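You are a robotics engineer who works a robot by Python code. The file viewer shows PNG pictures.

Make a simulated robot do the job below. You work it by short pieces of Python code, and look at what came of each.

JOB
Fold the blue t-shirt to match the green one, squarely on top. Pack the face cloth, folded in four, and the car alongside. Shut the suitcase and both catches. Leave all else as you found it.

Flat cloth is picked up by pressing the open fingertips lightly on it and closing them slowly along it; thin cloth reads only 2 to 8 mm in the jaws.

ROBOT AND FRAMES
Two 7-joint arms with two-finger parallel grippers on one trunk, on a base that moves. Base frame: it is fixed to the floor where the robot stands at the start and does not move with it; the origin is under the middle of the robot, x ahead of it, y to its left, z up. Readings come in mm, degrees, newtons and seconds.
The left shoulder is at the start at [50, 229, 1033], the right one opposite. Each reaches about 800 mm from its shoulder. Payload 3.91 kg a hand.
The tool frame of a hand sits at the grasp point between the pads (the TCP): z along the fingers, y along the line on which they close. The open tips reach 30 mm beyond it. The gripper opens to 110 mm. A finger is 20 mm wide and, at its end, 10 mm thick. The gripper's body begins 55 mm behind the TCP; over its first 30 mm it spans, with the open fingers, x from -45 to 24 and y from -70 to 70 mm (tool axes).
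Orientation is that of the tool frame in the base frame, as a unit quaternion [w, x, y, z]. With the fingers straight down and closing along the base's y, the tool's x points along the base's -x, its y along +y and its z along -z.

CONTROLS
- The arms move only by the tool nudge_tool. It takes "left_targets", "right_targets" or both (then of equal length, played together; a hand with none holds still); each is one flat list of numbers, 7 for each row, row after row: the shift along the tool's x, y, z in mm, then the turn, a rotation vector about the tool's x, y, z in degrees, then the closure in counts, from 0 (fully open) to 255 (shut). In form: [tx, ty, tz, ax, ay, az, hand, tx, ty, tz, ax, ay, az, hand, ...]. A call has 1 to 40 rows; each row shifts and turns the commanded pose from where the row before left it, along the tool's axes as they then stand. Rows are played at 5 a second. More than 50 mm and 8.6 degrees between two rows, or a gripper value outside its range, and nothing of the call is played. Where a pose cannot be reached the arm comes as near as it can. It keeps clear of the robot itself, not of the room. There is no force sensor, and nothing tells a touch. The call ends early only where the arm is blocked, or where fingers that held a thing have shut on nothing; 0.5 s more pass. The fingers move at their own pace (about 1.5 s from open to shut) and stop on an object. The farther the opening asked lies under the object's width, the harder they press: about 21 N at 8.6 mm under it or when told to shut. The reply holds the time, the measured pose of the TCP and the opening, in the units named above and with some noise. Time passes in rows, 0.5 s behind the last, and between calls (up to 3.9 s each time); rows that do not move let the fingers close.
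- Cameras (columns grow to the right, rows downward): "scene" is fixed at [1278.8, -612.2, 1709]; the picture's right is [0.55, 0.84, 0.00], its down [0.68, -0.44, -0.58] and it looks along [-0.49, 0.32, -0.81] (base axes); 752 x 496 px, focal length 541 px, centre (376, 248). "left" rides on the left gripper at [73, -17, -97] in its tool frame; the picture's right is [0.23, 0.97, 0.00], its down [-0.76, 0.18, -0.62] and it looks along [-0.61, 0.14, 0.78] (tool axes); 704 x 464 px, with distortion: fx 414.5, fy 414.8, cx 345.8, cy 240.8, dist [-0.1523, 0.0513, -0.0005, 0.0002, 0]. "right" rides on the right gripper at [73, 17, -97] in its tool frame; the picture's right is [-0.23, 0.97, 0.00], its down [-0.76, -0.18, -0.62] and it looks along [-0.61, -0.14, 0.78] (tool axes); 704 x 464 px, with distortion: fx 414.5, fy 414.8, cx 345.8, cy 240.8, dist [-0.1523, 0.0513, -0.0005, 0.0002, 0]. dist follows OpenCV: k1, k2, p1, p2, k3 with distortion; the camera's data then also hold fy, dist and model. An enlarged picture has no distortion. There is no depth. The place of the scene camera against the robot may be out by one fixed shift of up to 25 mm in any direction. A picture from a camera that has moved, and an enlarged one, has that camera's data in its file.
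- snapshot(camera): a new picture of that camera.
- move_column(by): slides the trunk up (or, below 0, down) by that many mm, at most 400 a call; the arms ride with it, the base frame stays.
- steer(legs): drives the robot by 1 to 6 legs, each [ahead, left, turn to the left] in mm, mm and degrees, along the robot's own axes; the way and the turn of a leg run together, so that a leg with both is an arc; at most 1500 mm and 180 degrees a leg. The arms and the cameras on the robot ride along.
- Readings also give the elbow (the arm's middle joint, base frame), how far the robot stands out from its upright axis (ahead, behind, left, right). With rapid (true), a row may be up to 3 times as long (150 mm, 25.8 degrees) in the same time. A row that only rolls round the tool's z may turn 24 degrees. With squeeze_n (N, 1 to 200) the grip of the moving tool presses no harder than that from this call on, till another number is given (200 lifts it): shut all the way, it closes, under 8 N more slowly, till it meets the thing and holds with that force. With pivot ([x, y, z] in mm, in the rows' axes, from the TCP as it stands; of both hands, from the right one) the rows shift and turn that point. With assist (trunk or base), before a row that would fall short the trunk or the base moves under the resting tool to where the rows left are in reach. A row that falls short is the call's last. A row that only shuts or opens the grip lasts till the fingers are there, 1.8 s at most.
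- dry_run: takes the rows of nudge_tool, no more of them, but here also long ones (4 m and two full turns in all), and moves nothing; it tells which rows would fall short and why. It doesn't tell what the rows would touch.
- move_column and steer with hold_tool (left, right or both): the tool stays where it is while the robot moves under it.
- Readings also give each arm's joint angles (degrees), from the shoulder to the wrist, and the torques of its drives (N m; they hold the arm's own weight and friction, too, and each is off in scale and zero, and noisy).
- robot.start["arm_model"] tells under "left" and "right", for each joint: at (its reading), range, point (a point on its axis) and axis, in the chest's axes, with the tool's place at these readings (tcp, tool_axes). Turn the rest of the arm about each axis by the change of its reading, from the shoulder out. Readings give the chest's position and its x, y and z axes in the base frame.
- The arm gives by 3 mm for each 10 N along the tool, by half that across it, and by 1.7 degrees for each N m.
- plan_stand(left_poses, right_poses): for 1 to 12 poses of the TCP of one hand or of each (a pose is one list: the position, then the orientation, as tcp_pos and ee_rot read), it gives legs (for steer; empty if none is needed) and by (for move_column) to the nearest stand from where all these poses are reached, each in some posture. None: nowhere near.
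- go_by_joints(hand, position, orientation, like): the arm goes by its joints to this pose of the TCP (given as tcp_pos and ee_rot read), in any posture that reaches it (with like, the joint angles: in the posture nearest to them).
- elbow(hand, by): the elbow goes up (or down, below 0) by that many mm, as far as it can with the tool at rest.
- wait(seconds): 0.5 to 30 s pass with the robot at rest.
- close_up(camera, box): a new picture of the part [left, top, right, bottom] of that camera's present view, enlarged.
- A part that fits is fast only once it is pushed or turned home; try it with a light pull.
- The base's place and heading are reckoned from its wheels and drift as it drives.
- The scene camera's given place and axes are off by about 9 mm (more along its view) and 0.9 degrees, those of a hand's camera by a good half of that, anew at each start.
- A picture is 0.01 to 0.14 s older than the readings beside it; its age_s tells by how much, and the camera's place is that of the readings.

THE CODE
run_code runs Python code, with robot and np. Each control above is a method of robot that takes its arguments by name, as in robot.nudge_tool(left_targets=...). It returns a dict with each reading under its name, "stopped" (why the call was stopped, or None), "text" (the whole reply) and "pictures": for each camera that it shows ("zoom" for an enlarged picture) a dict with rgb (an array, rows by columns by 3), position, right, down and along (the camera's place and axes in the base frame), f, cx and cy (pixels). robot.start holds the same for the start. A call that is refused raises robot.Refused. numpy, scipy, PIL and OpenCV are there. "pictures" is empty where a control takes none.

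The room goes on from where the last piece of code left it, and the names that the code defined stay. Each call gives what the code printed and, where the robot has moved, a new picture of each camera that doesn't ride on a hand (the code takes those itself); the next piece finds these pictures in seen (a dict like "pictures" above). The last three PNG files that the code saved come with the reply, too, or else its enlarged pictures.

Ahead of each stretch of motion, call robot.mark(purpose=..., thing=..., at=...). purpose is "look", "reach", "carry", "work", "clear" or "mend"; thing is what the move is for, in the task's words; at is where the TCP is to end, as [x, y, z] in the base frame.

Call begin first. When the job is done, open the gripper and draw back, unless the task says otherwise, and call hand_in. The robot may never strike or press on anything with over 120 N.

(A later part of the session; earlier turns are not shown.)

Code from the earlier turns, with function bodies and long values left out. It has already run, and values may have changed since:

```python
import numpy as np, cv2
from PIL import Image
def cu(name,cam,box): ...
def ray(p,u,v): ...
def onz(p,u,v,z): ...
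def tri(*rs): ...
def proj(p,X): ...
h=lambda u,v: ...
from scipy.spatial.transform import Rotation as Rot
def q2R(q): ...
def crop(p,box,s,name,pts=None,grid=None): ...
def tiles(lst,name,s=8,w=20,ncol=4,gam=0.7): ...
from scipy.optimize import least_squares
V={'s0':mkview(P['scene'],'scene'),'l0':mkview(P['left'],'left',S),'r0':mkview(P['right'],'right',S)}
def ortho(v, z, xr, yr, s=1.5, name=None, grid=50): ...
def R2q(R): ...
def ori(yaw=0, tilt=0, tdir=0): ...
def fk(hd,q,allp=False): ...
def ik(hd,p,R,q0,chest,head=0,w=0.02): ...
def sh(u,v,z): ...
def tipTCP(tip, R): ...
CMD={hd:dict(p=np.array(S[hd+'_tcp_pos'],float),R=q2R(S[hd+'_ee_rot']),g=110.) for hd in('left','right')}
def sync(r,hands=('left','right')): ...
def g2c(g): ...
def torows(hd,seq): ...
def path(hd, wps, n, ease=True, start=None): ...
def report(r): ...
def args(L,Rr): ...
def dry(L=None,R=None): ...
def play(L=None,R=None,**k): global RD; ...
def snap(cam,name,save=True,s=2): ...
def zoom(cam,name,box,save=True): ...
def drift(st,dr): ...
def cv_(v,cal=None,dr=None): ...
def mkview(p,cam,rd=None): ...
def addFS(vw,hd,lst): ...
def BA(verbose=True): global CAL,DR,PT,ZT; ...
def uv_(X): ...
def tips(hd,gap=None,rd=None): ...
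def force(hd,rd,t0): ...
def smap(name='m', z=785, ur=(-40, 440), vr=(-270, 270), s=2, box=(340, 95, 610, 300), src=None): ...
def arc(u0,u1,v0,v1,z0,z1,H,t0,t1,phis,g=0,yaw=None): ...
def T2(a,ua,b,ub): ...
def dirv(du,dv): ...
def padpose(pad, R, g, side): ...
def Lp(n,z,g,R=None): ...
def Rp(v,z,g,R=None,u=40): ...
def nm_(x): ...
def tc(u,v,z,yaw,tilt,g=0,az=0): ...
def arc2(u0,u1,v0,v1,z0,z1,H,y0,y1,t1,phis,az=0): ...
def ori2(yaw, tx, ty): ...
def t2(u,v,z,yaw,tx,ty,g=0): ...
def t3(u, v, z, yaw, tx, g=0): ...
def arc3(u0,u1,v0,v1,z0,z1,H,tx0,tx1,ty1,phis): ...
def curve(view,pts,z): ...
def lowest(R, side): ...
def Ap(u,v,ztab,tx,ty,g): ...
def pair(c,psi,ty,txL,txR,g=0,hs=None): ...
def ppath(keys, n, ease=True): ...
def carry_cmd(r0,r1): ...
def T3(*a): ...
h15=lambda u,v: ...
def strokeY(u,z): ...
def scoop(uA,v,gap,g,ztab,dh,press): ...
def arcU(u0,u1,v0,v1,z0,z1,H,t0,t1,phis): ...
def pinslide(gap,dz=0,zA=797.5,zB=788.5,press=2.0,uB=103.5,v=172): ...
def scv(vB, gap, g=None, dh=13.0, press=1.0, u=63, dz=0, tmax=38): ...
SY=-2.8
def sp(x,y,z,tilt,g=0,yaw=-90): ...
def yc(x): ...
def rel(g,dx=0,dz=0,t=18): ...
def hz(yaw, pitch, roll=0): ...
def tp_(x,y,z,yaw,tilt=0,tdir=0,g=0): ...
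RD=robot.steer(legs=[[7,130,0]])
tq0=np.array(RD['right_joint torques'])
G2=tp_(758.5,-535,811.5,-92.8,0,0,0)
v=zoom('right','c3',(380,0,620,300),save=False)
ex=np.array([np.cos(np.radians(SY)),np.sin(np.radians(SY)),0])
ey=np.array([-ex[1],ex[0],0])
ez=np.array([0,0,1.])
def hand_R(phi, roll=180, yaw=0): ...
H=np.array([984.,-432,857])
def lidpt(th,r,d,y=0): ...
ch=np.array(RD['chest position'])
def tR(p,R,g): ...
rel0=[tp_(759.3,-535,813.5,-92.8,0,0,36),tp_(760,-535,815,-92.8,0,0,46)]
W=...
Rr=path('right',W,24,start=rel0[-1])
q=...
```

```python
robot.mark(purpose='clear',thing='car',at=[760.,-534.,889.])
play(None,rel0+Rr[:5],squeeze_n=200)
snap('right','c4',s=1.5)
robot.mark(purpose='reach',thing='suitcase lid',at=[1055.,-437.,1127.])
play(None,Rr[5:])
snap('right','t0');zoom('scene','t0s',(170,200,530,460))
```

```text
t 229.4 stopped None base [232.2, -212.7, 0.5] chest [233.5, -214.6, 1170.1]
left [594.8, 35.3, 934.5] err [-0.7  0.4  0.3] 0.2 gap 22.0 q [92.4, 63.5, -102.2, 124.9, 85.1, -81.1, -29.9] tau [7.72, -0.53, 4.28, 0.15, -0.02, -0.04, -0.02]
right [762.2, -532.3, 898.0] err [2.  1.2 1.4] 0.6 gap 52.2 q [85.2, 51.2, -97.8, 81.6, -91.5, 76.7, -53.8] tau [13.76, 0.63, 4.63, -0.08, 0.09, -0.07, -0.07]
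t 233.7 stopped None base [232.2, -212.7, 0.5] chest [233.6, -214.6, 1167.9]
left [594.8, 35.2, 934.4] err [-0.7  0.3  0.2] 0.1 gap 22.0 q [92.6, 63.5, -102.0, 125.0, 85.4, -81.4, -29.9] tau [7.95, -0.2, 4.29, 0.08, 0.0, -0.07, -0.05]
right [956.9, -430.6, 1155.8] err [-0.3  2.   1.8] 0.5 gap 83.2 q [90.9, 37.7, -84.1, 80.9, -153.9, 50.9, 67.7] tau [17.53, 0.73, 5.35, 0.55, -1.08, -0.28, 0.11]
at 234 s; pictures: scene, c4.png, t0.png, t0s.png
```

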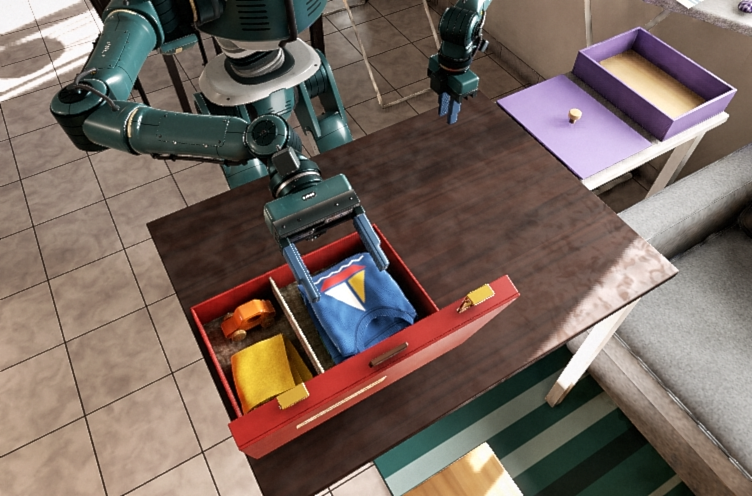

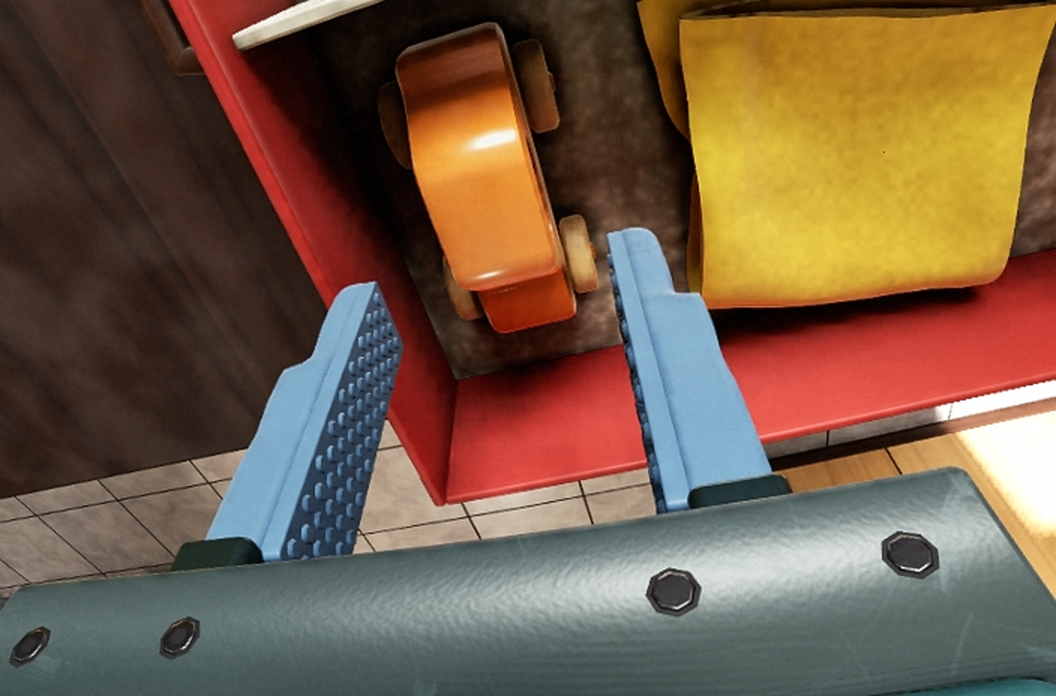

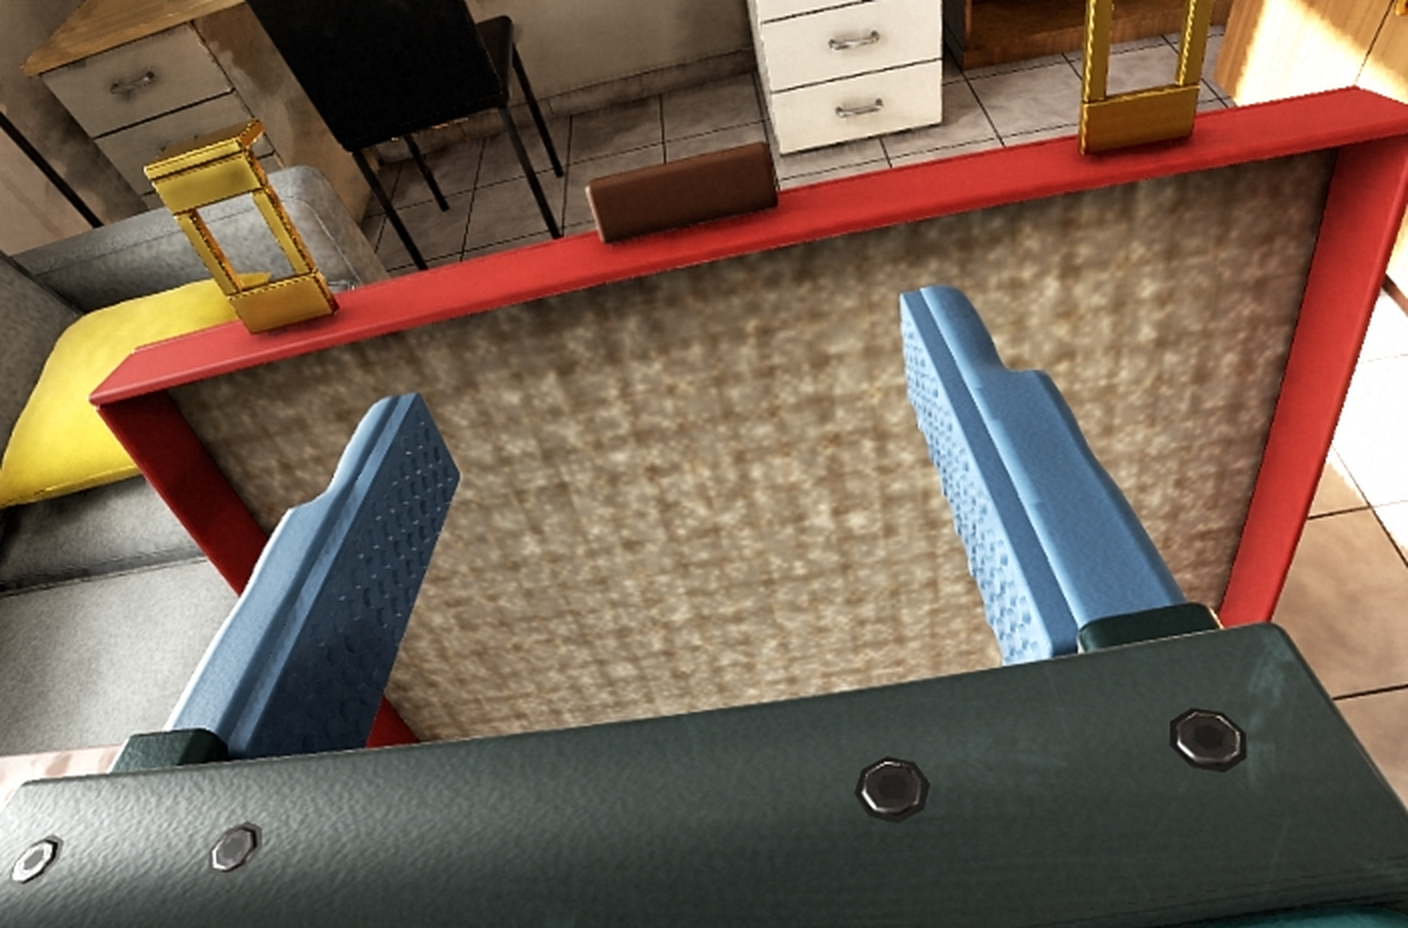

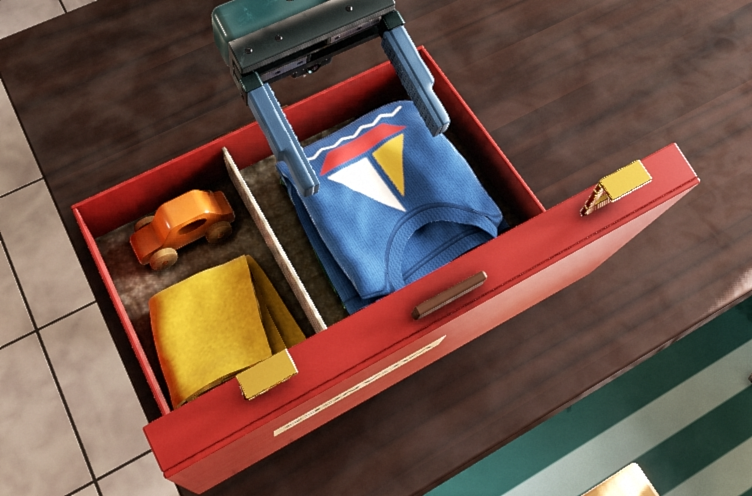

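```python
zoom('right','tab_h',(275,50,410,140));zoom('scene','tab_s',(358,330,422,375));zoom('right','hasp_h',(30,45,230,220))
```

```text
at 234 s; pictures: tab_h.png, tab_s.png, hasp_h.png
```

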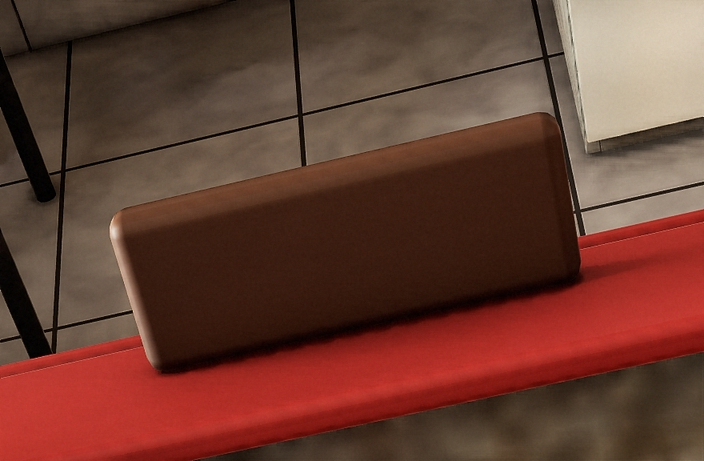

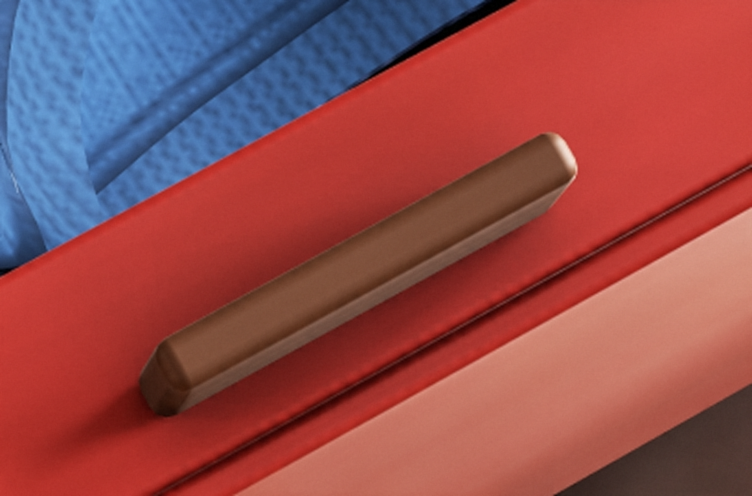

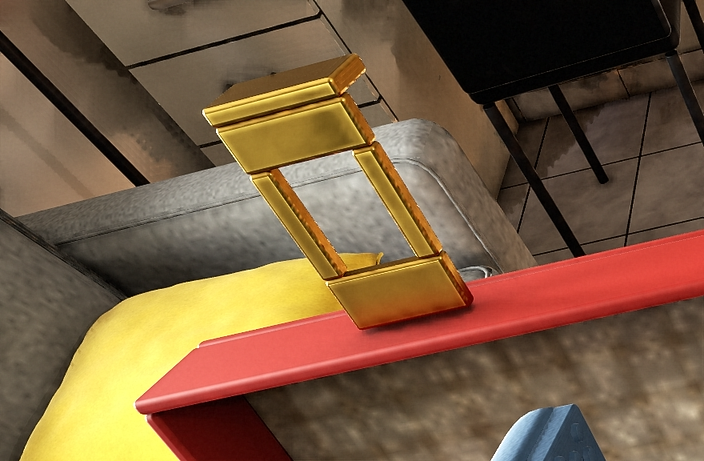

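```python
zoom('scene','lidL_s',(450,262,530,322));zoom('scene','lidR_s',(215,370,325,465))
for nm,a_,b_ in (('tab top near L',(553,131),(113,222)),('tab top near R',(161,341),(554,127)),('tab foot R',(138,380),(580,277))):
    print(nm,T3('tab_s',a_,'tab_h',b_))
print('rim L',T3('t0s',(676,143),'hasp_h',(135,404)),'outer L',T3('t0s',(699,178),'hasp_h',(199,346)))
print('outer R',T3('t0s',(165,476),'t0',h(1355,87)))
zoom('right','haspR_h',(520,0,704,122))
```

```text
tab top near L (array([1074.8, -414.1, 1132.6]), [0.9, 0.9])
tab top near R (array([1072.4, -461. , 1132. ]), [1.0, 1.0])
tab foot R (array([1068.9, -461.4, 1116.1]), [1.4, 1.4])
rim L (array([1062.5, -248.1, 1119.4]), [0.4, 0.4]) outer L (array([1089.2, -249.2, 1112.5]), [0.6, 0.6])
outer R (array([1076.1, -626.1, 1110.2]), [3.5, 3.5])
at 234 s; pictures: lidL_s.png, lidR_s.png, haspR_h.png
```

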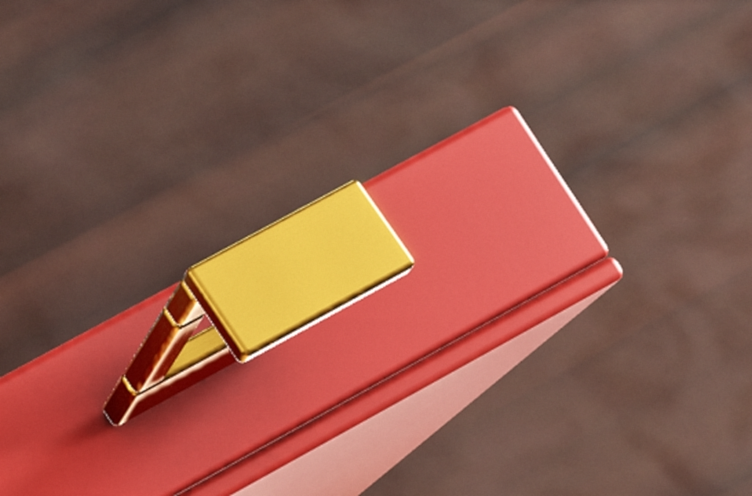

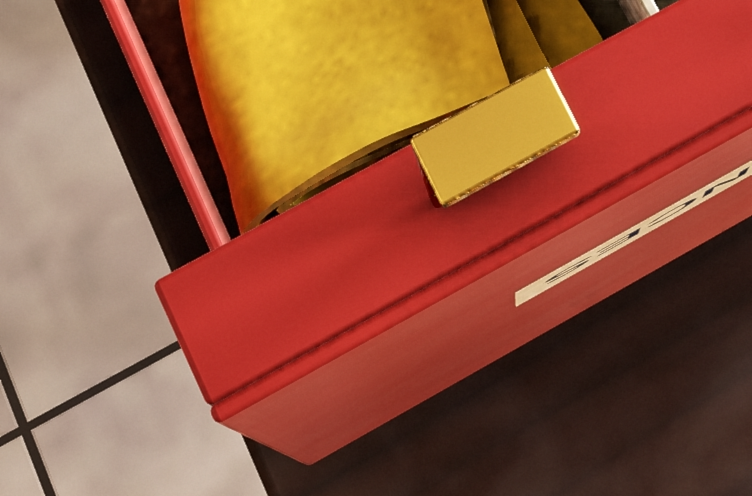

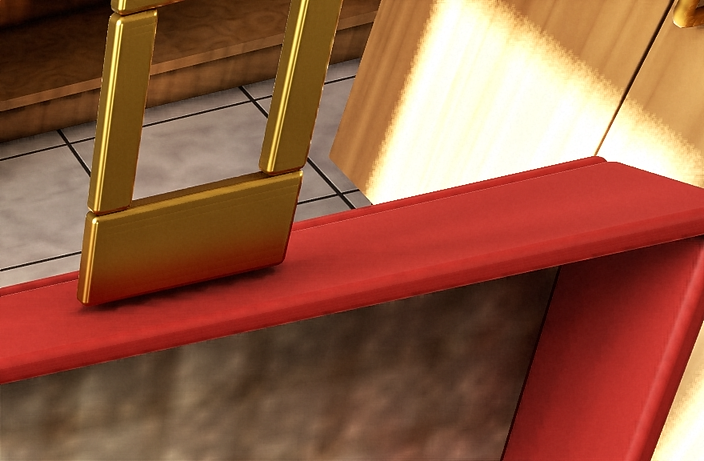

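```python
bT=np.array([1073.6,-437.5,0])@ey
H=1011*ex+bT*ey+852*ez
TH0=103.1
print(H,lidpt(TH0,292.6,19.8),lidpt(0,292.6,19.8),lidpt(0,274.5,0))
def phi_of(th): return 14+(55-14)*np.clip((TH0-th)/TH0,0,1)**1.15
def tabpose(th,g=0,r=289.,d=19.8,y=0,phi=None):
    R=hand_R(phi_of(th) if phi is None else phi);return (lidpt(th,r,d,y)-R@np.array([0,0,21.]),R,g)
G=tabpose(TH0,72,r=290)
pre=tabpose(TH0,76,r=292,d=-25)
Rr=path('right',[pre,G],8)
arc=[tabpose(t) for t in np.linspace(TH0,0,25)[1:]]
dry(None,Rr+arc)
play(None,Rr)
snap('right','t1');zoom('scene','t1s',(335,300,445,385))
```

```text
[ 991.  -433.5  852. ] [1076.5 -437.6 1132.5] [ 698.8 -419.2  871.8] [ 716.8 -420.1  852. ]
right_targets 32 max step 21.7 2.0
every row is in reach
t 235.6 stopped None base [232.2, -212.7, 0.5] chest [233.7, -214.5, 1168.0]
left [594.8, 35.3, 934.4] err [-0.7  0.4  0.2] 0.1 gap 22.0 q [92.6, 63.5, -102.1, 125.0, 85.4, -81.4, -29.9] tau [7.66, -0.52, 4.23, 0.01, 0.01, -0.02, -0.07]
right [1056.2, -433.8, 1137.2] err [0.6 2.8 2.2] 0.4 gap 72.0 q [89.3, 18.6, -83.7, 40.3, -149.0, 29.7, 56.4] tau [20.14, 0.69, 3.19, 1.24, -0.68, -0.4, 0.1]
at 236 s; pictures: scene, t1.png, t1s.png
```

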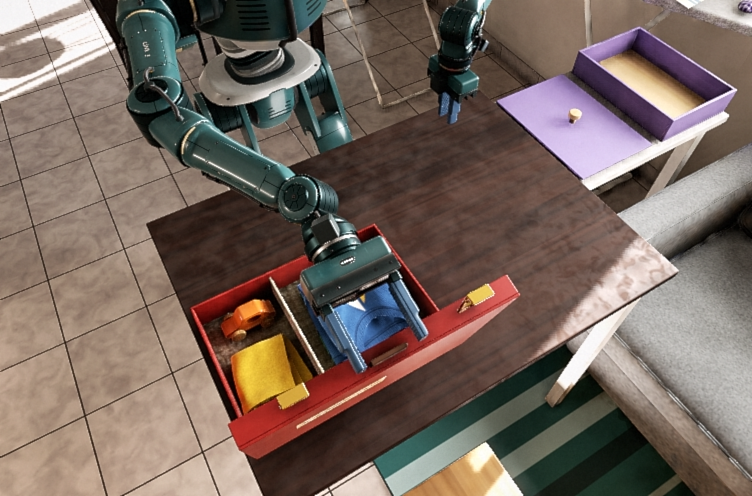

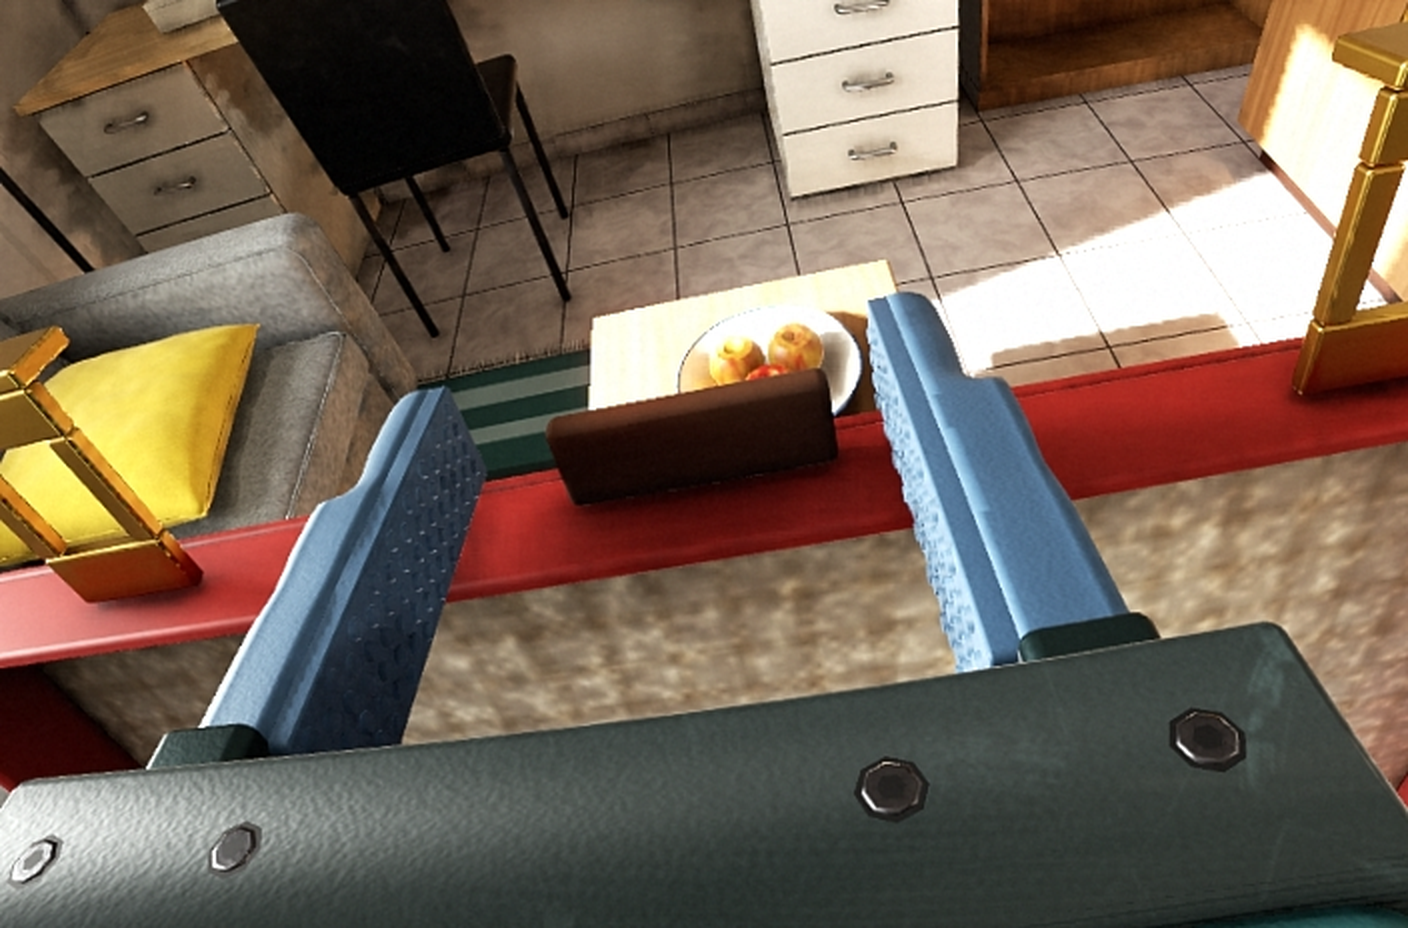

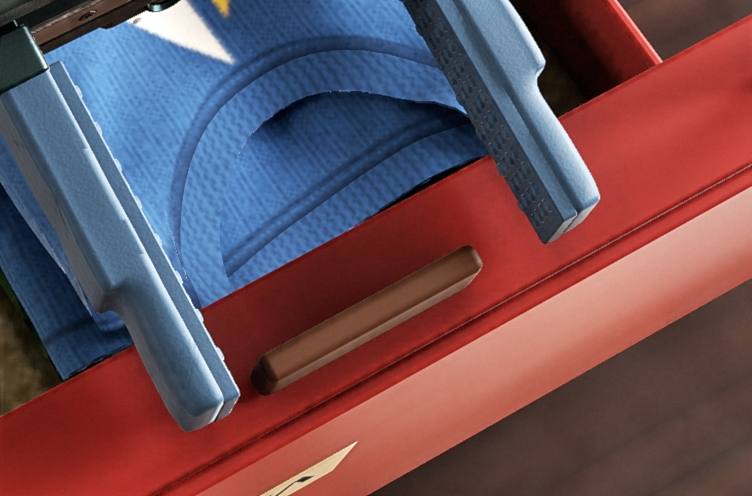

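```python
Rm=q2R(RD['right_ee_rot']);t=np.array(RD['right_tcp_pos']);g=RD['right_finger_gap']
ws=cv_(V['t1s']);wh=cv_(V['t1'])
T=tips('right');print(proj(ws,T))
fo=[(1,None),]
# scene pixels of the pad tip corners: left finger top, bottom; right finger top, bottom
print((T-t)@Rm, T)
obsS={0:(578,212),1:(546,243),2:(240,397),3:(226,416)}
tabS=[(470,244),(263,356),(250,379)];tabH=[h(548,428),h(826,377),h(837,456)]
def res(x):
    d=x[:3];X=x[3:].reshape(-1,3);r=[]
    for i,p in obsS.items(): r.append((proj(ws,T[i]+d)[0]-p)/3)
    for Xi,a_,b_ in zip(X,tabS,tabH):
        r.append((proj(ws,Xi)[0]-a_)/3);r.append((proj(wh,Xi-d)[0]-b_)/1.5)
    r.append(d/5);return np.concatenate(r)
o=least_squares(res,np.r_[0,0,0,1074,-414,1132,1072,-461,1132,1069,-461,1116.])
d=o.x[:3];X=o.x[3:].reshape(-1,3);print(d,X,np.round(o.fun,1));print((X-d-t)@Rm)
print(T3('t0',h(590,190),'t1',h(548,428)),T3('tab_h',(554,127),'t1',h(826,377)),T3('tab_h',(580,277),'t1',h(837,456)))
```

```text
[[576.9 241.3]
 [558.4 263.9]
 [257.9 417.2]
 [247.8 435.6]]
[[  9.5 -36.   29.2]
 [ -9.5 -36.   29.2]
 [  9.5  36.   29.2]
 [ -9.5  36.   29.2]] [[1088.4 -399.2 1139.5]
 [1083.8 -398.9 1121.1]
 [1085.2 -471.1 1139.3]
 [1080.7 -470.8 1120.8]]
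[ 0.  -3.8 14.5] [[1079.5 -418.  1145.2]
 [1077.5 -464.8 1145. ]
 [1074.  -465.1 1128.4]] [-4.   2.   0.5 -0.5 -0.1 -0.   1.3  0.1  1.  -0.9  1.2 -0.1  0.1 -0.1  0.1  0.   1.3 -0.5  1.3  0.1  0.  -0.8  2.9]
[[ -1.  -20.6  23.3]
 [ -1.   26.3  23.3]
 [-17.9  26.7  23.9]]
(array([1085.3, -411.3, 1125. ]), [0.1, 0.1]) (array([1080.8, -460.9, 1127. ]), [0.4, 0.4]) (array([1076.7, -460.6, 1110.8]), [0.2, 0.2])
at 236 s; pictures: none, as the robot has not moved
```

```python
D0=G[1]@np.array([-5.0,2.9,5.0]);print(D0)
G2=(G[0]+D0,G[1],58)
play(None,[(G[0]+0.6*D0,G[1],66),G2,(G2[0],G2[1],0)],squeeze_n=16)
tqL=np.array(RD['right_joint torques'])
snap('right','t2');zoom('scene','t2s',(335,300,445,385))
```

```text
[ 3.5 -3.1 -6.1]
t 237.0 stopped None base [232.2, -212.7, 0.5] chest [233.6, -214.6, 1168.0]
left [594.7, 35.3, 934.5] err [-0.8  0.4  0.3] 0.2 gap 22.0 q [92.6, 63.5, -102.1, 125.0, 85.4, -81.4, -29.9] tau [7.75, -0.57, 4.19, 0.19, -0.03, -0.05, -0.03]
right [1059.1, -437.4, 1131.5] err [0.  2.3 2.5] 0.5 gap 49.7 q [88.8, 18.1, -83.7, 38.4, -148.8, 28.3, 55.9] tau [20.05, 0.8, 3.05, 1.18, -0.4, -0.44, -0.02]
at 237 s; pictures: scene, t2.png, t2s.png
```

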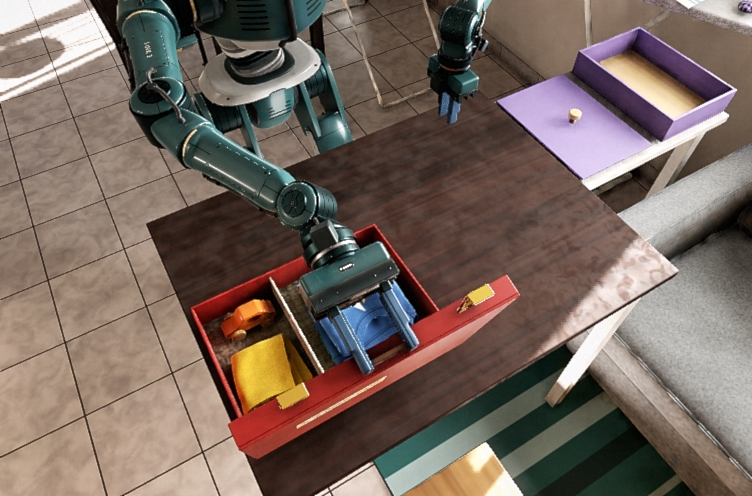

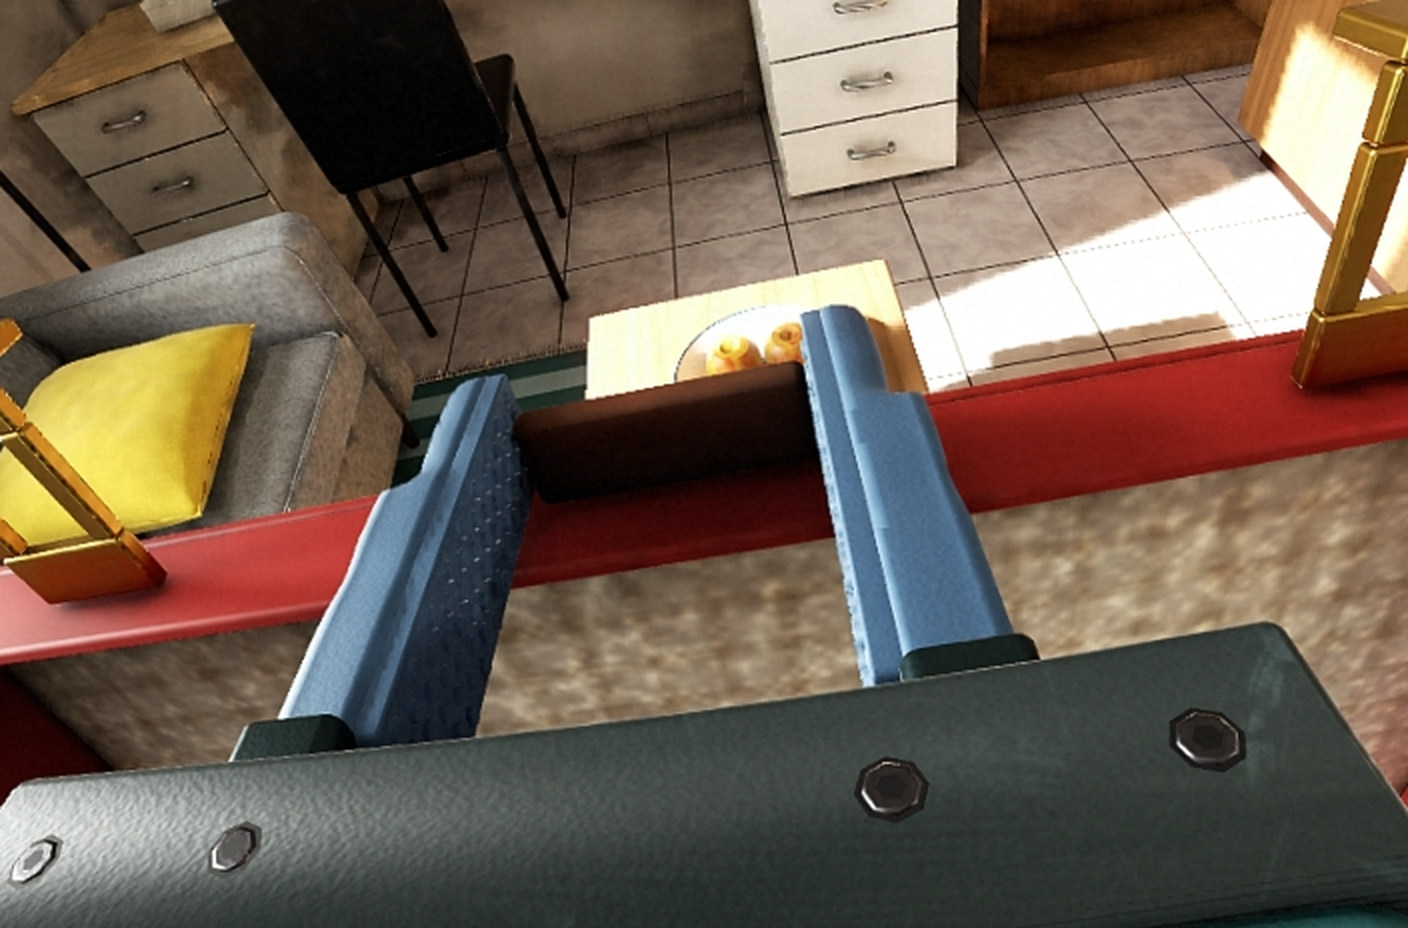

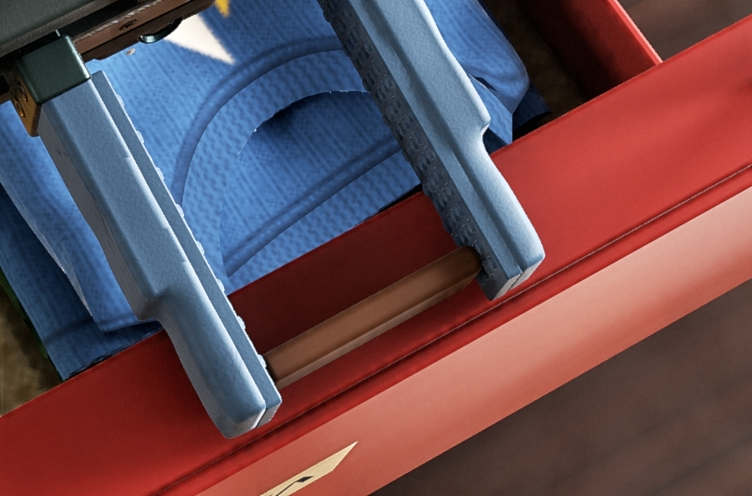

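```python
Dend=np.array([0,-0.5,1.0])
def arcpose(th,g=0,ex_=np.zeros(3)):
    w_=np.clip(th/TH0,0,1)**1.5
    p,R,_=tabpose(th,r=290)
    return (p+w_*D0+(1-w_)*Dend+ex_,R,g)
def ease(a,b,n):
    t=np.arange(1,n+1)/n;t=0.55*t+0.45*(1-np.cos(np.pi*t))/2;return a+(b-a)*t
robot.mark(purpose='work',thing='suitcase lid',at=[float(x) for x in arcpose(0)[0]])
play(None,[arcpose(t) for t in ease(TH0,62,13)])
snap('right','t3');zoom('scene','t3s',(170,180,470,420))
```

```text
t 240.0 stopped None base [232.2, -212.7, 0.5] chest [233.4, -215.1, 1167.7]
left [594.6, 34.9, 934.7] err [-0.9  0.   0.5] 0.2 gap 22.0 q [92.6, 63.5, -102.0, 125.0, 85.4, -81.4, -29.9] tau [7.74, -0.76, 4.13, 0.07, -0.03, -0.07, -0.02]
right [854.8, -429.8, 1127.1] err [-0.8 -1.3  2.1] 0.9 gap 50.0 q [91.9, 48.7, -83.8, 104.7, -142.5, 66.9, 68.7] tau [13.15, -1.61, 4.74, 1.59, -0.33, -0.78, -0.5]
at 240 s; pictures: scene, t3.png, t3s.png
```

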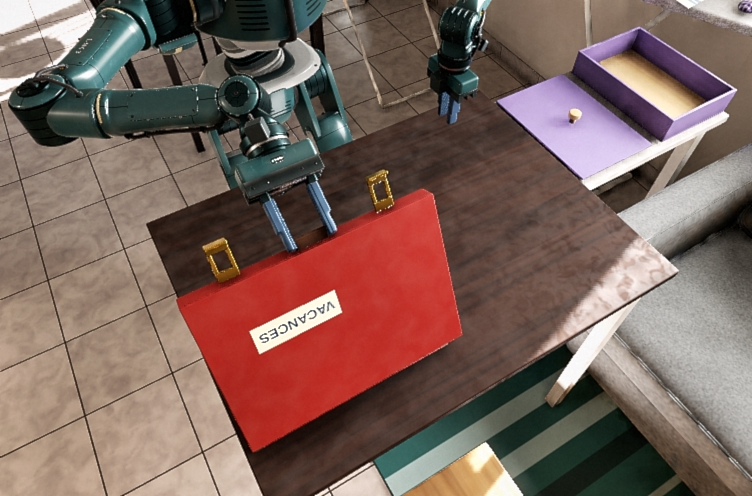

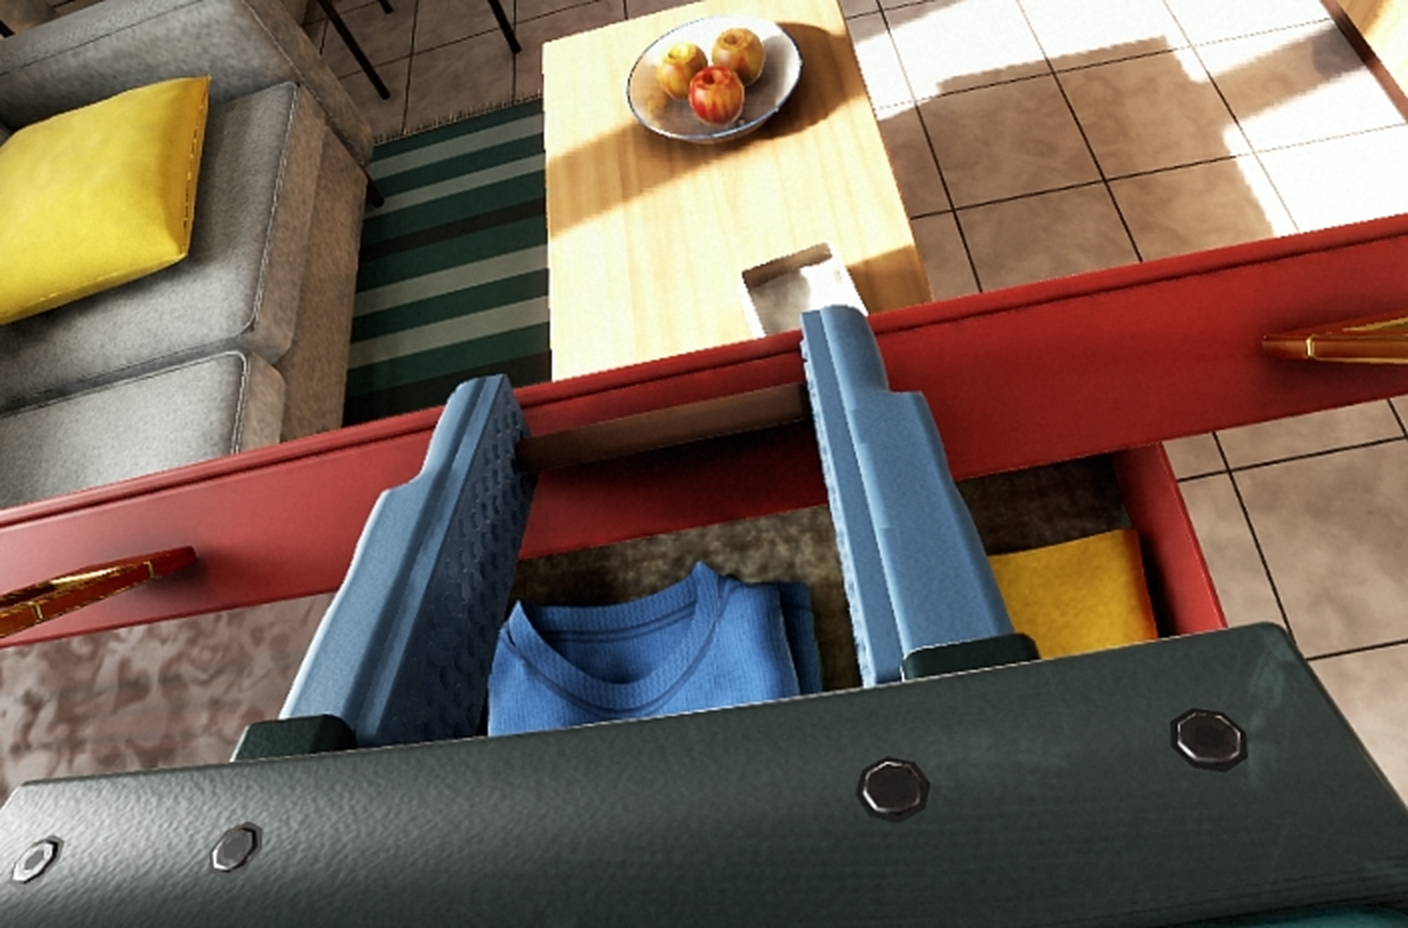

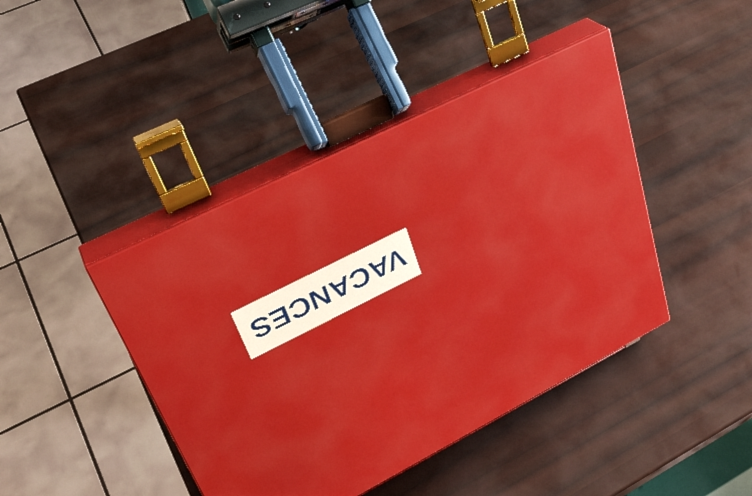

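```python
def intool(view,uv,y):
    w=cv_(V[view]);o,dv=ray(w,*uv);Rm=w['R'];o=(o-w['t'])@Rm;dv=dv@Rm
    return o+dv*(y-o[1])/dv[1]
for vw,pts in (('t2',((516,418),(517,436),(545,502))),('t3',((519,441),(521,472)))):
    print(vw,[intool(vw,h(*p),-24.5) for p in pts])
zoom('scene','t3z',(270,205,350,265))
print(RD['right_ee_rot'],Rot.from_matrix(CMD['right']['R'].T@q2R(RD['right_ee_rot'])).as_rotvec()*57.3)
```

```text
t2 [array([  4.4, -24.5,  19.9]), array([  2.6, -24.5,  17.3]), array([-11.5, -24.5,  17.1])]
t3 [array([  1.1, -24.5,  17.3]), array([ -2.1, -24.5,  12.9])]
[0.007, 0.856, -0.024, 0.517] [0.4 0.5 0.6]
at 240 s; pictures: t3z.png
```

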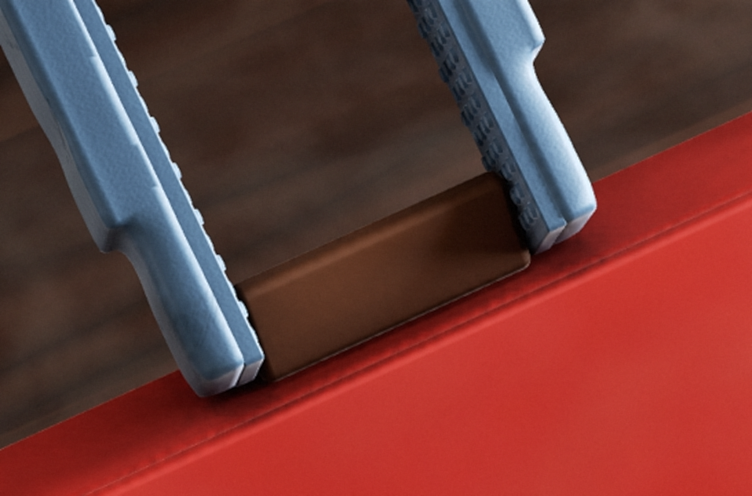

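```python
def arc2(th,g=0):
    a=np.radians(th);rad=-np.cos(a)*ex+np.sin(a)*ez
    return arcpose(th,g,ex_=rad*1.2*np.clip((62-th)/20,0,1))
play(None,[arc2(t) for t in ease(62,10,15)])
snap('right','t4');zoom('scene','t4s',(170,190,470,430))
zoom('scene','t4z',(240,215,320,275))
```

```text
t 243.4 stopped None base [232.2, -212.7, 0.5] chest [233.5, -214.8, 1168.4]
left [594.7, 35.2, 934.5] err [-0.8  0.3  0.3] 0.2 gap 22.0 q [92.6, 63.5, -102.1, 125.0, 85.3, -81.3, -29.9] tau [7.69, -0.88, 4.1, 0.0, 0.0, -0.07, -0.03]
right [695.0, -419.5, 939.2] err [0.2 0.  0.2] 0.5 gap 50.0 q [77.9, 57.3, -94.6, 128.6, -144.6, 75.5, 84.1] tau [11.4, -0.24, 5.09, 2.92, -0.55, -0.56, -0.21]
at 243 s; pictures: scene, t4.png, t4s.png, t4z.png
```

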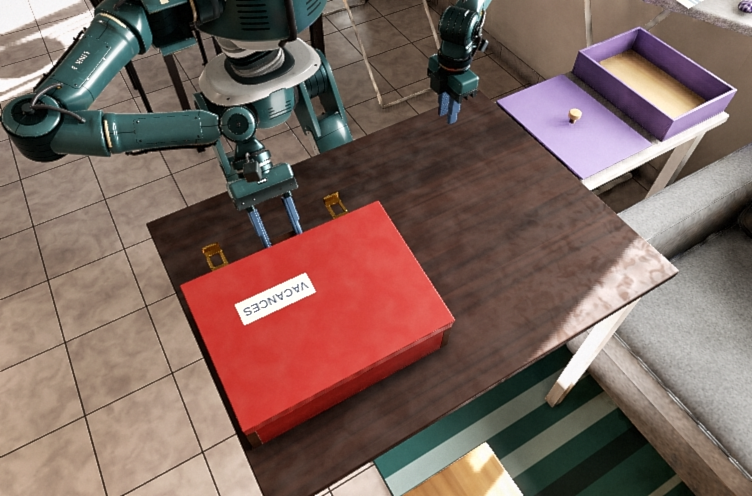

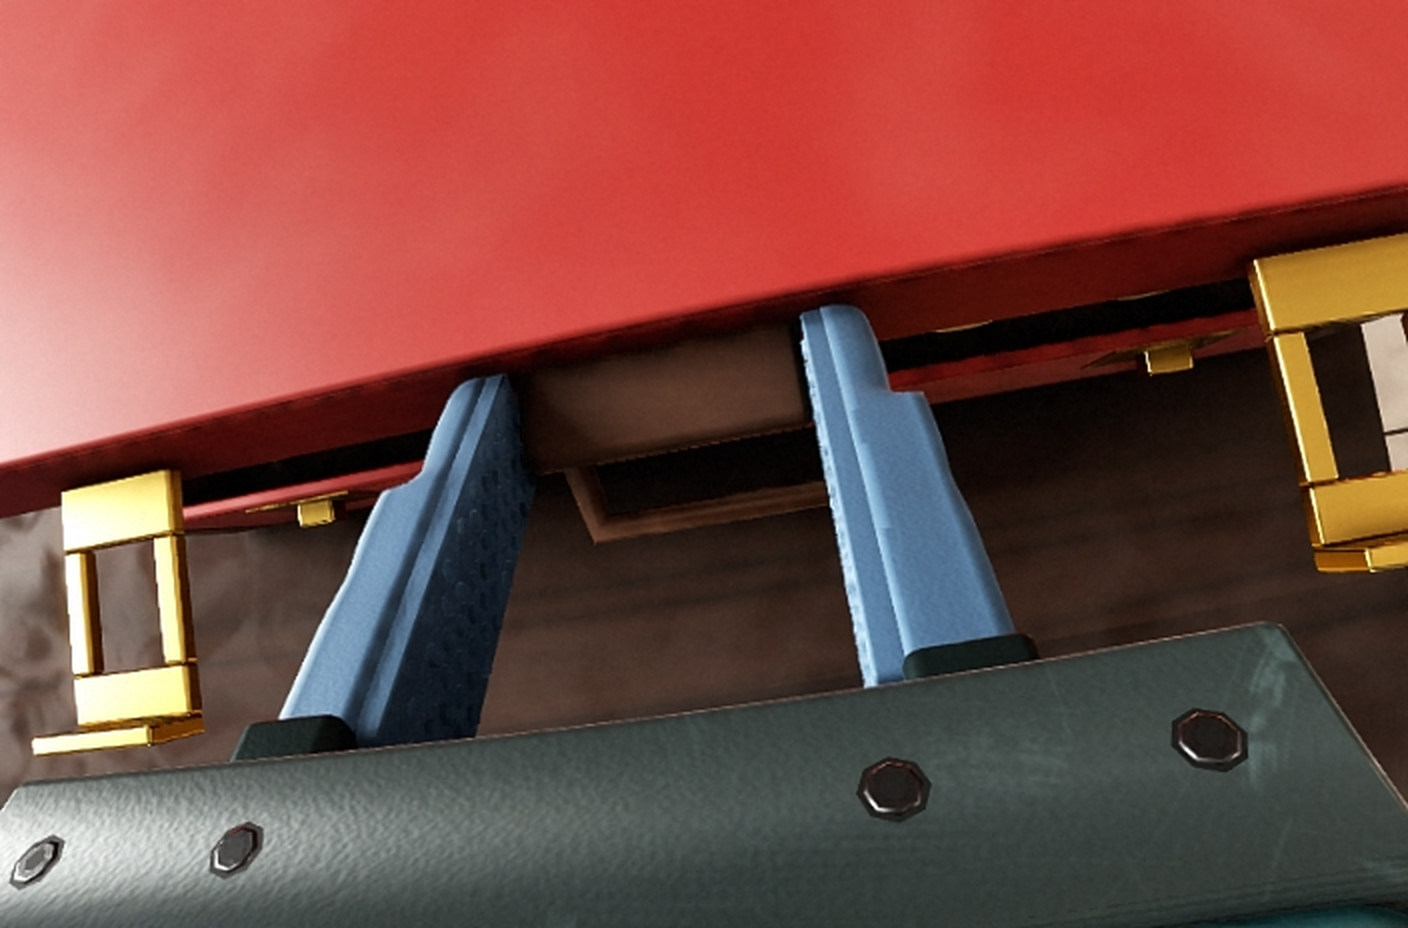

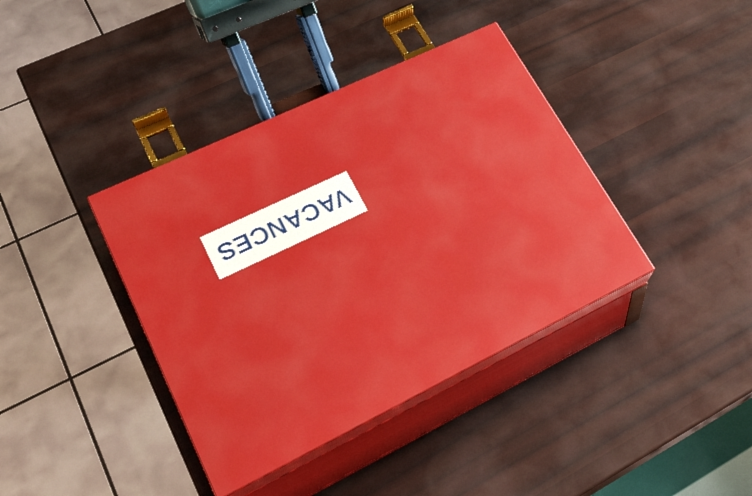

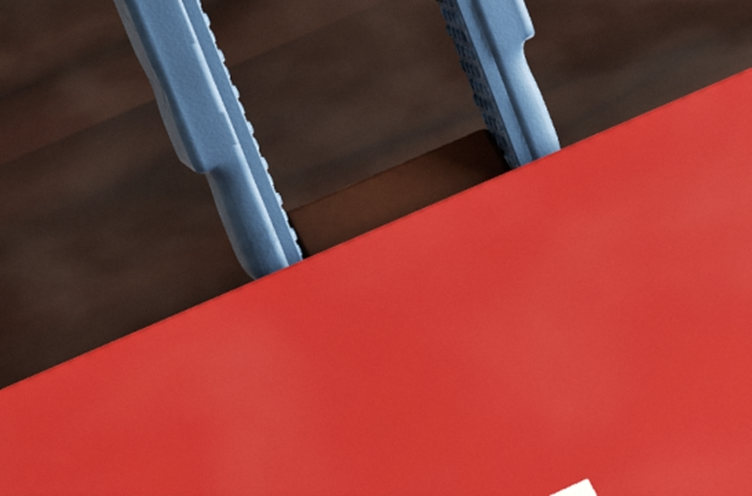

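```python
tq0=np.array(RD['right_joint torques'])
play(None,[arc2(t) for t in ease(10,-0.2,7)])
print(force('right',RD,tq0))
snap('right','t5');zoom('scene','t5s',(170,190,470,430));snap('left','l5n')
```

```text
t 245.1 stopped None base [232.2, -212.7, 0.5] chest [232.5, -214.7, 1168.7]
left [594.2, 35.2, 934.7] err [-1.3  0.3  0.5] 0.2 gap 22.0 q [92.5, 63.5, -102.1, 125.0, 85.3, -81.3, -29.9] tau [7.4, -0.61, 4.1, -0.06, -0.1, 0.06, -0.03]
right [688.9, -418.8, 894.6] err [0.8 0.3 5.6] 1.2 gap 50.0 q [72.9, 55.7, -96.1, 124.9, -146.4, 72.8, 84.5] tau [6.4, 0.39, 2.1, 1.5, 0.19, -1.1, -0.54]
[-1.8  0.2 11.9]
at 245 s; pictures: scene, t5.png, t5s.png, l5n.png
```

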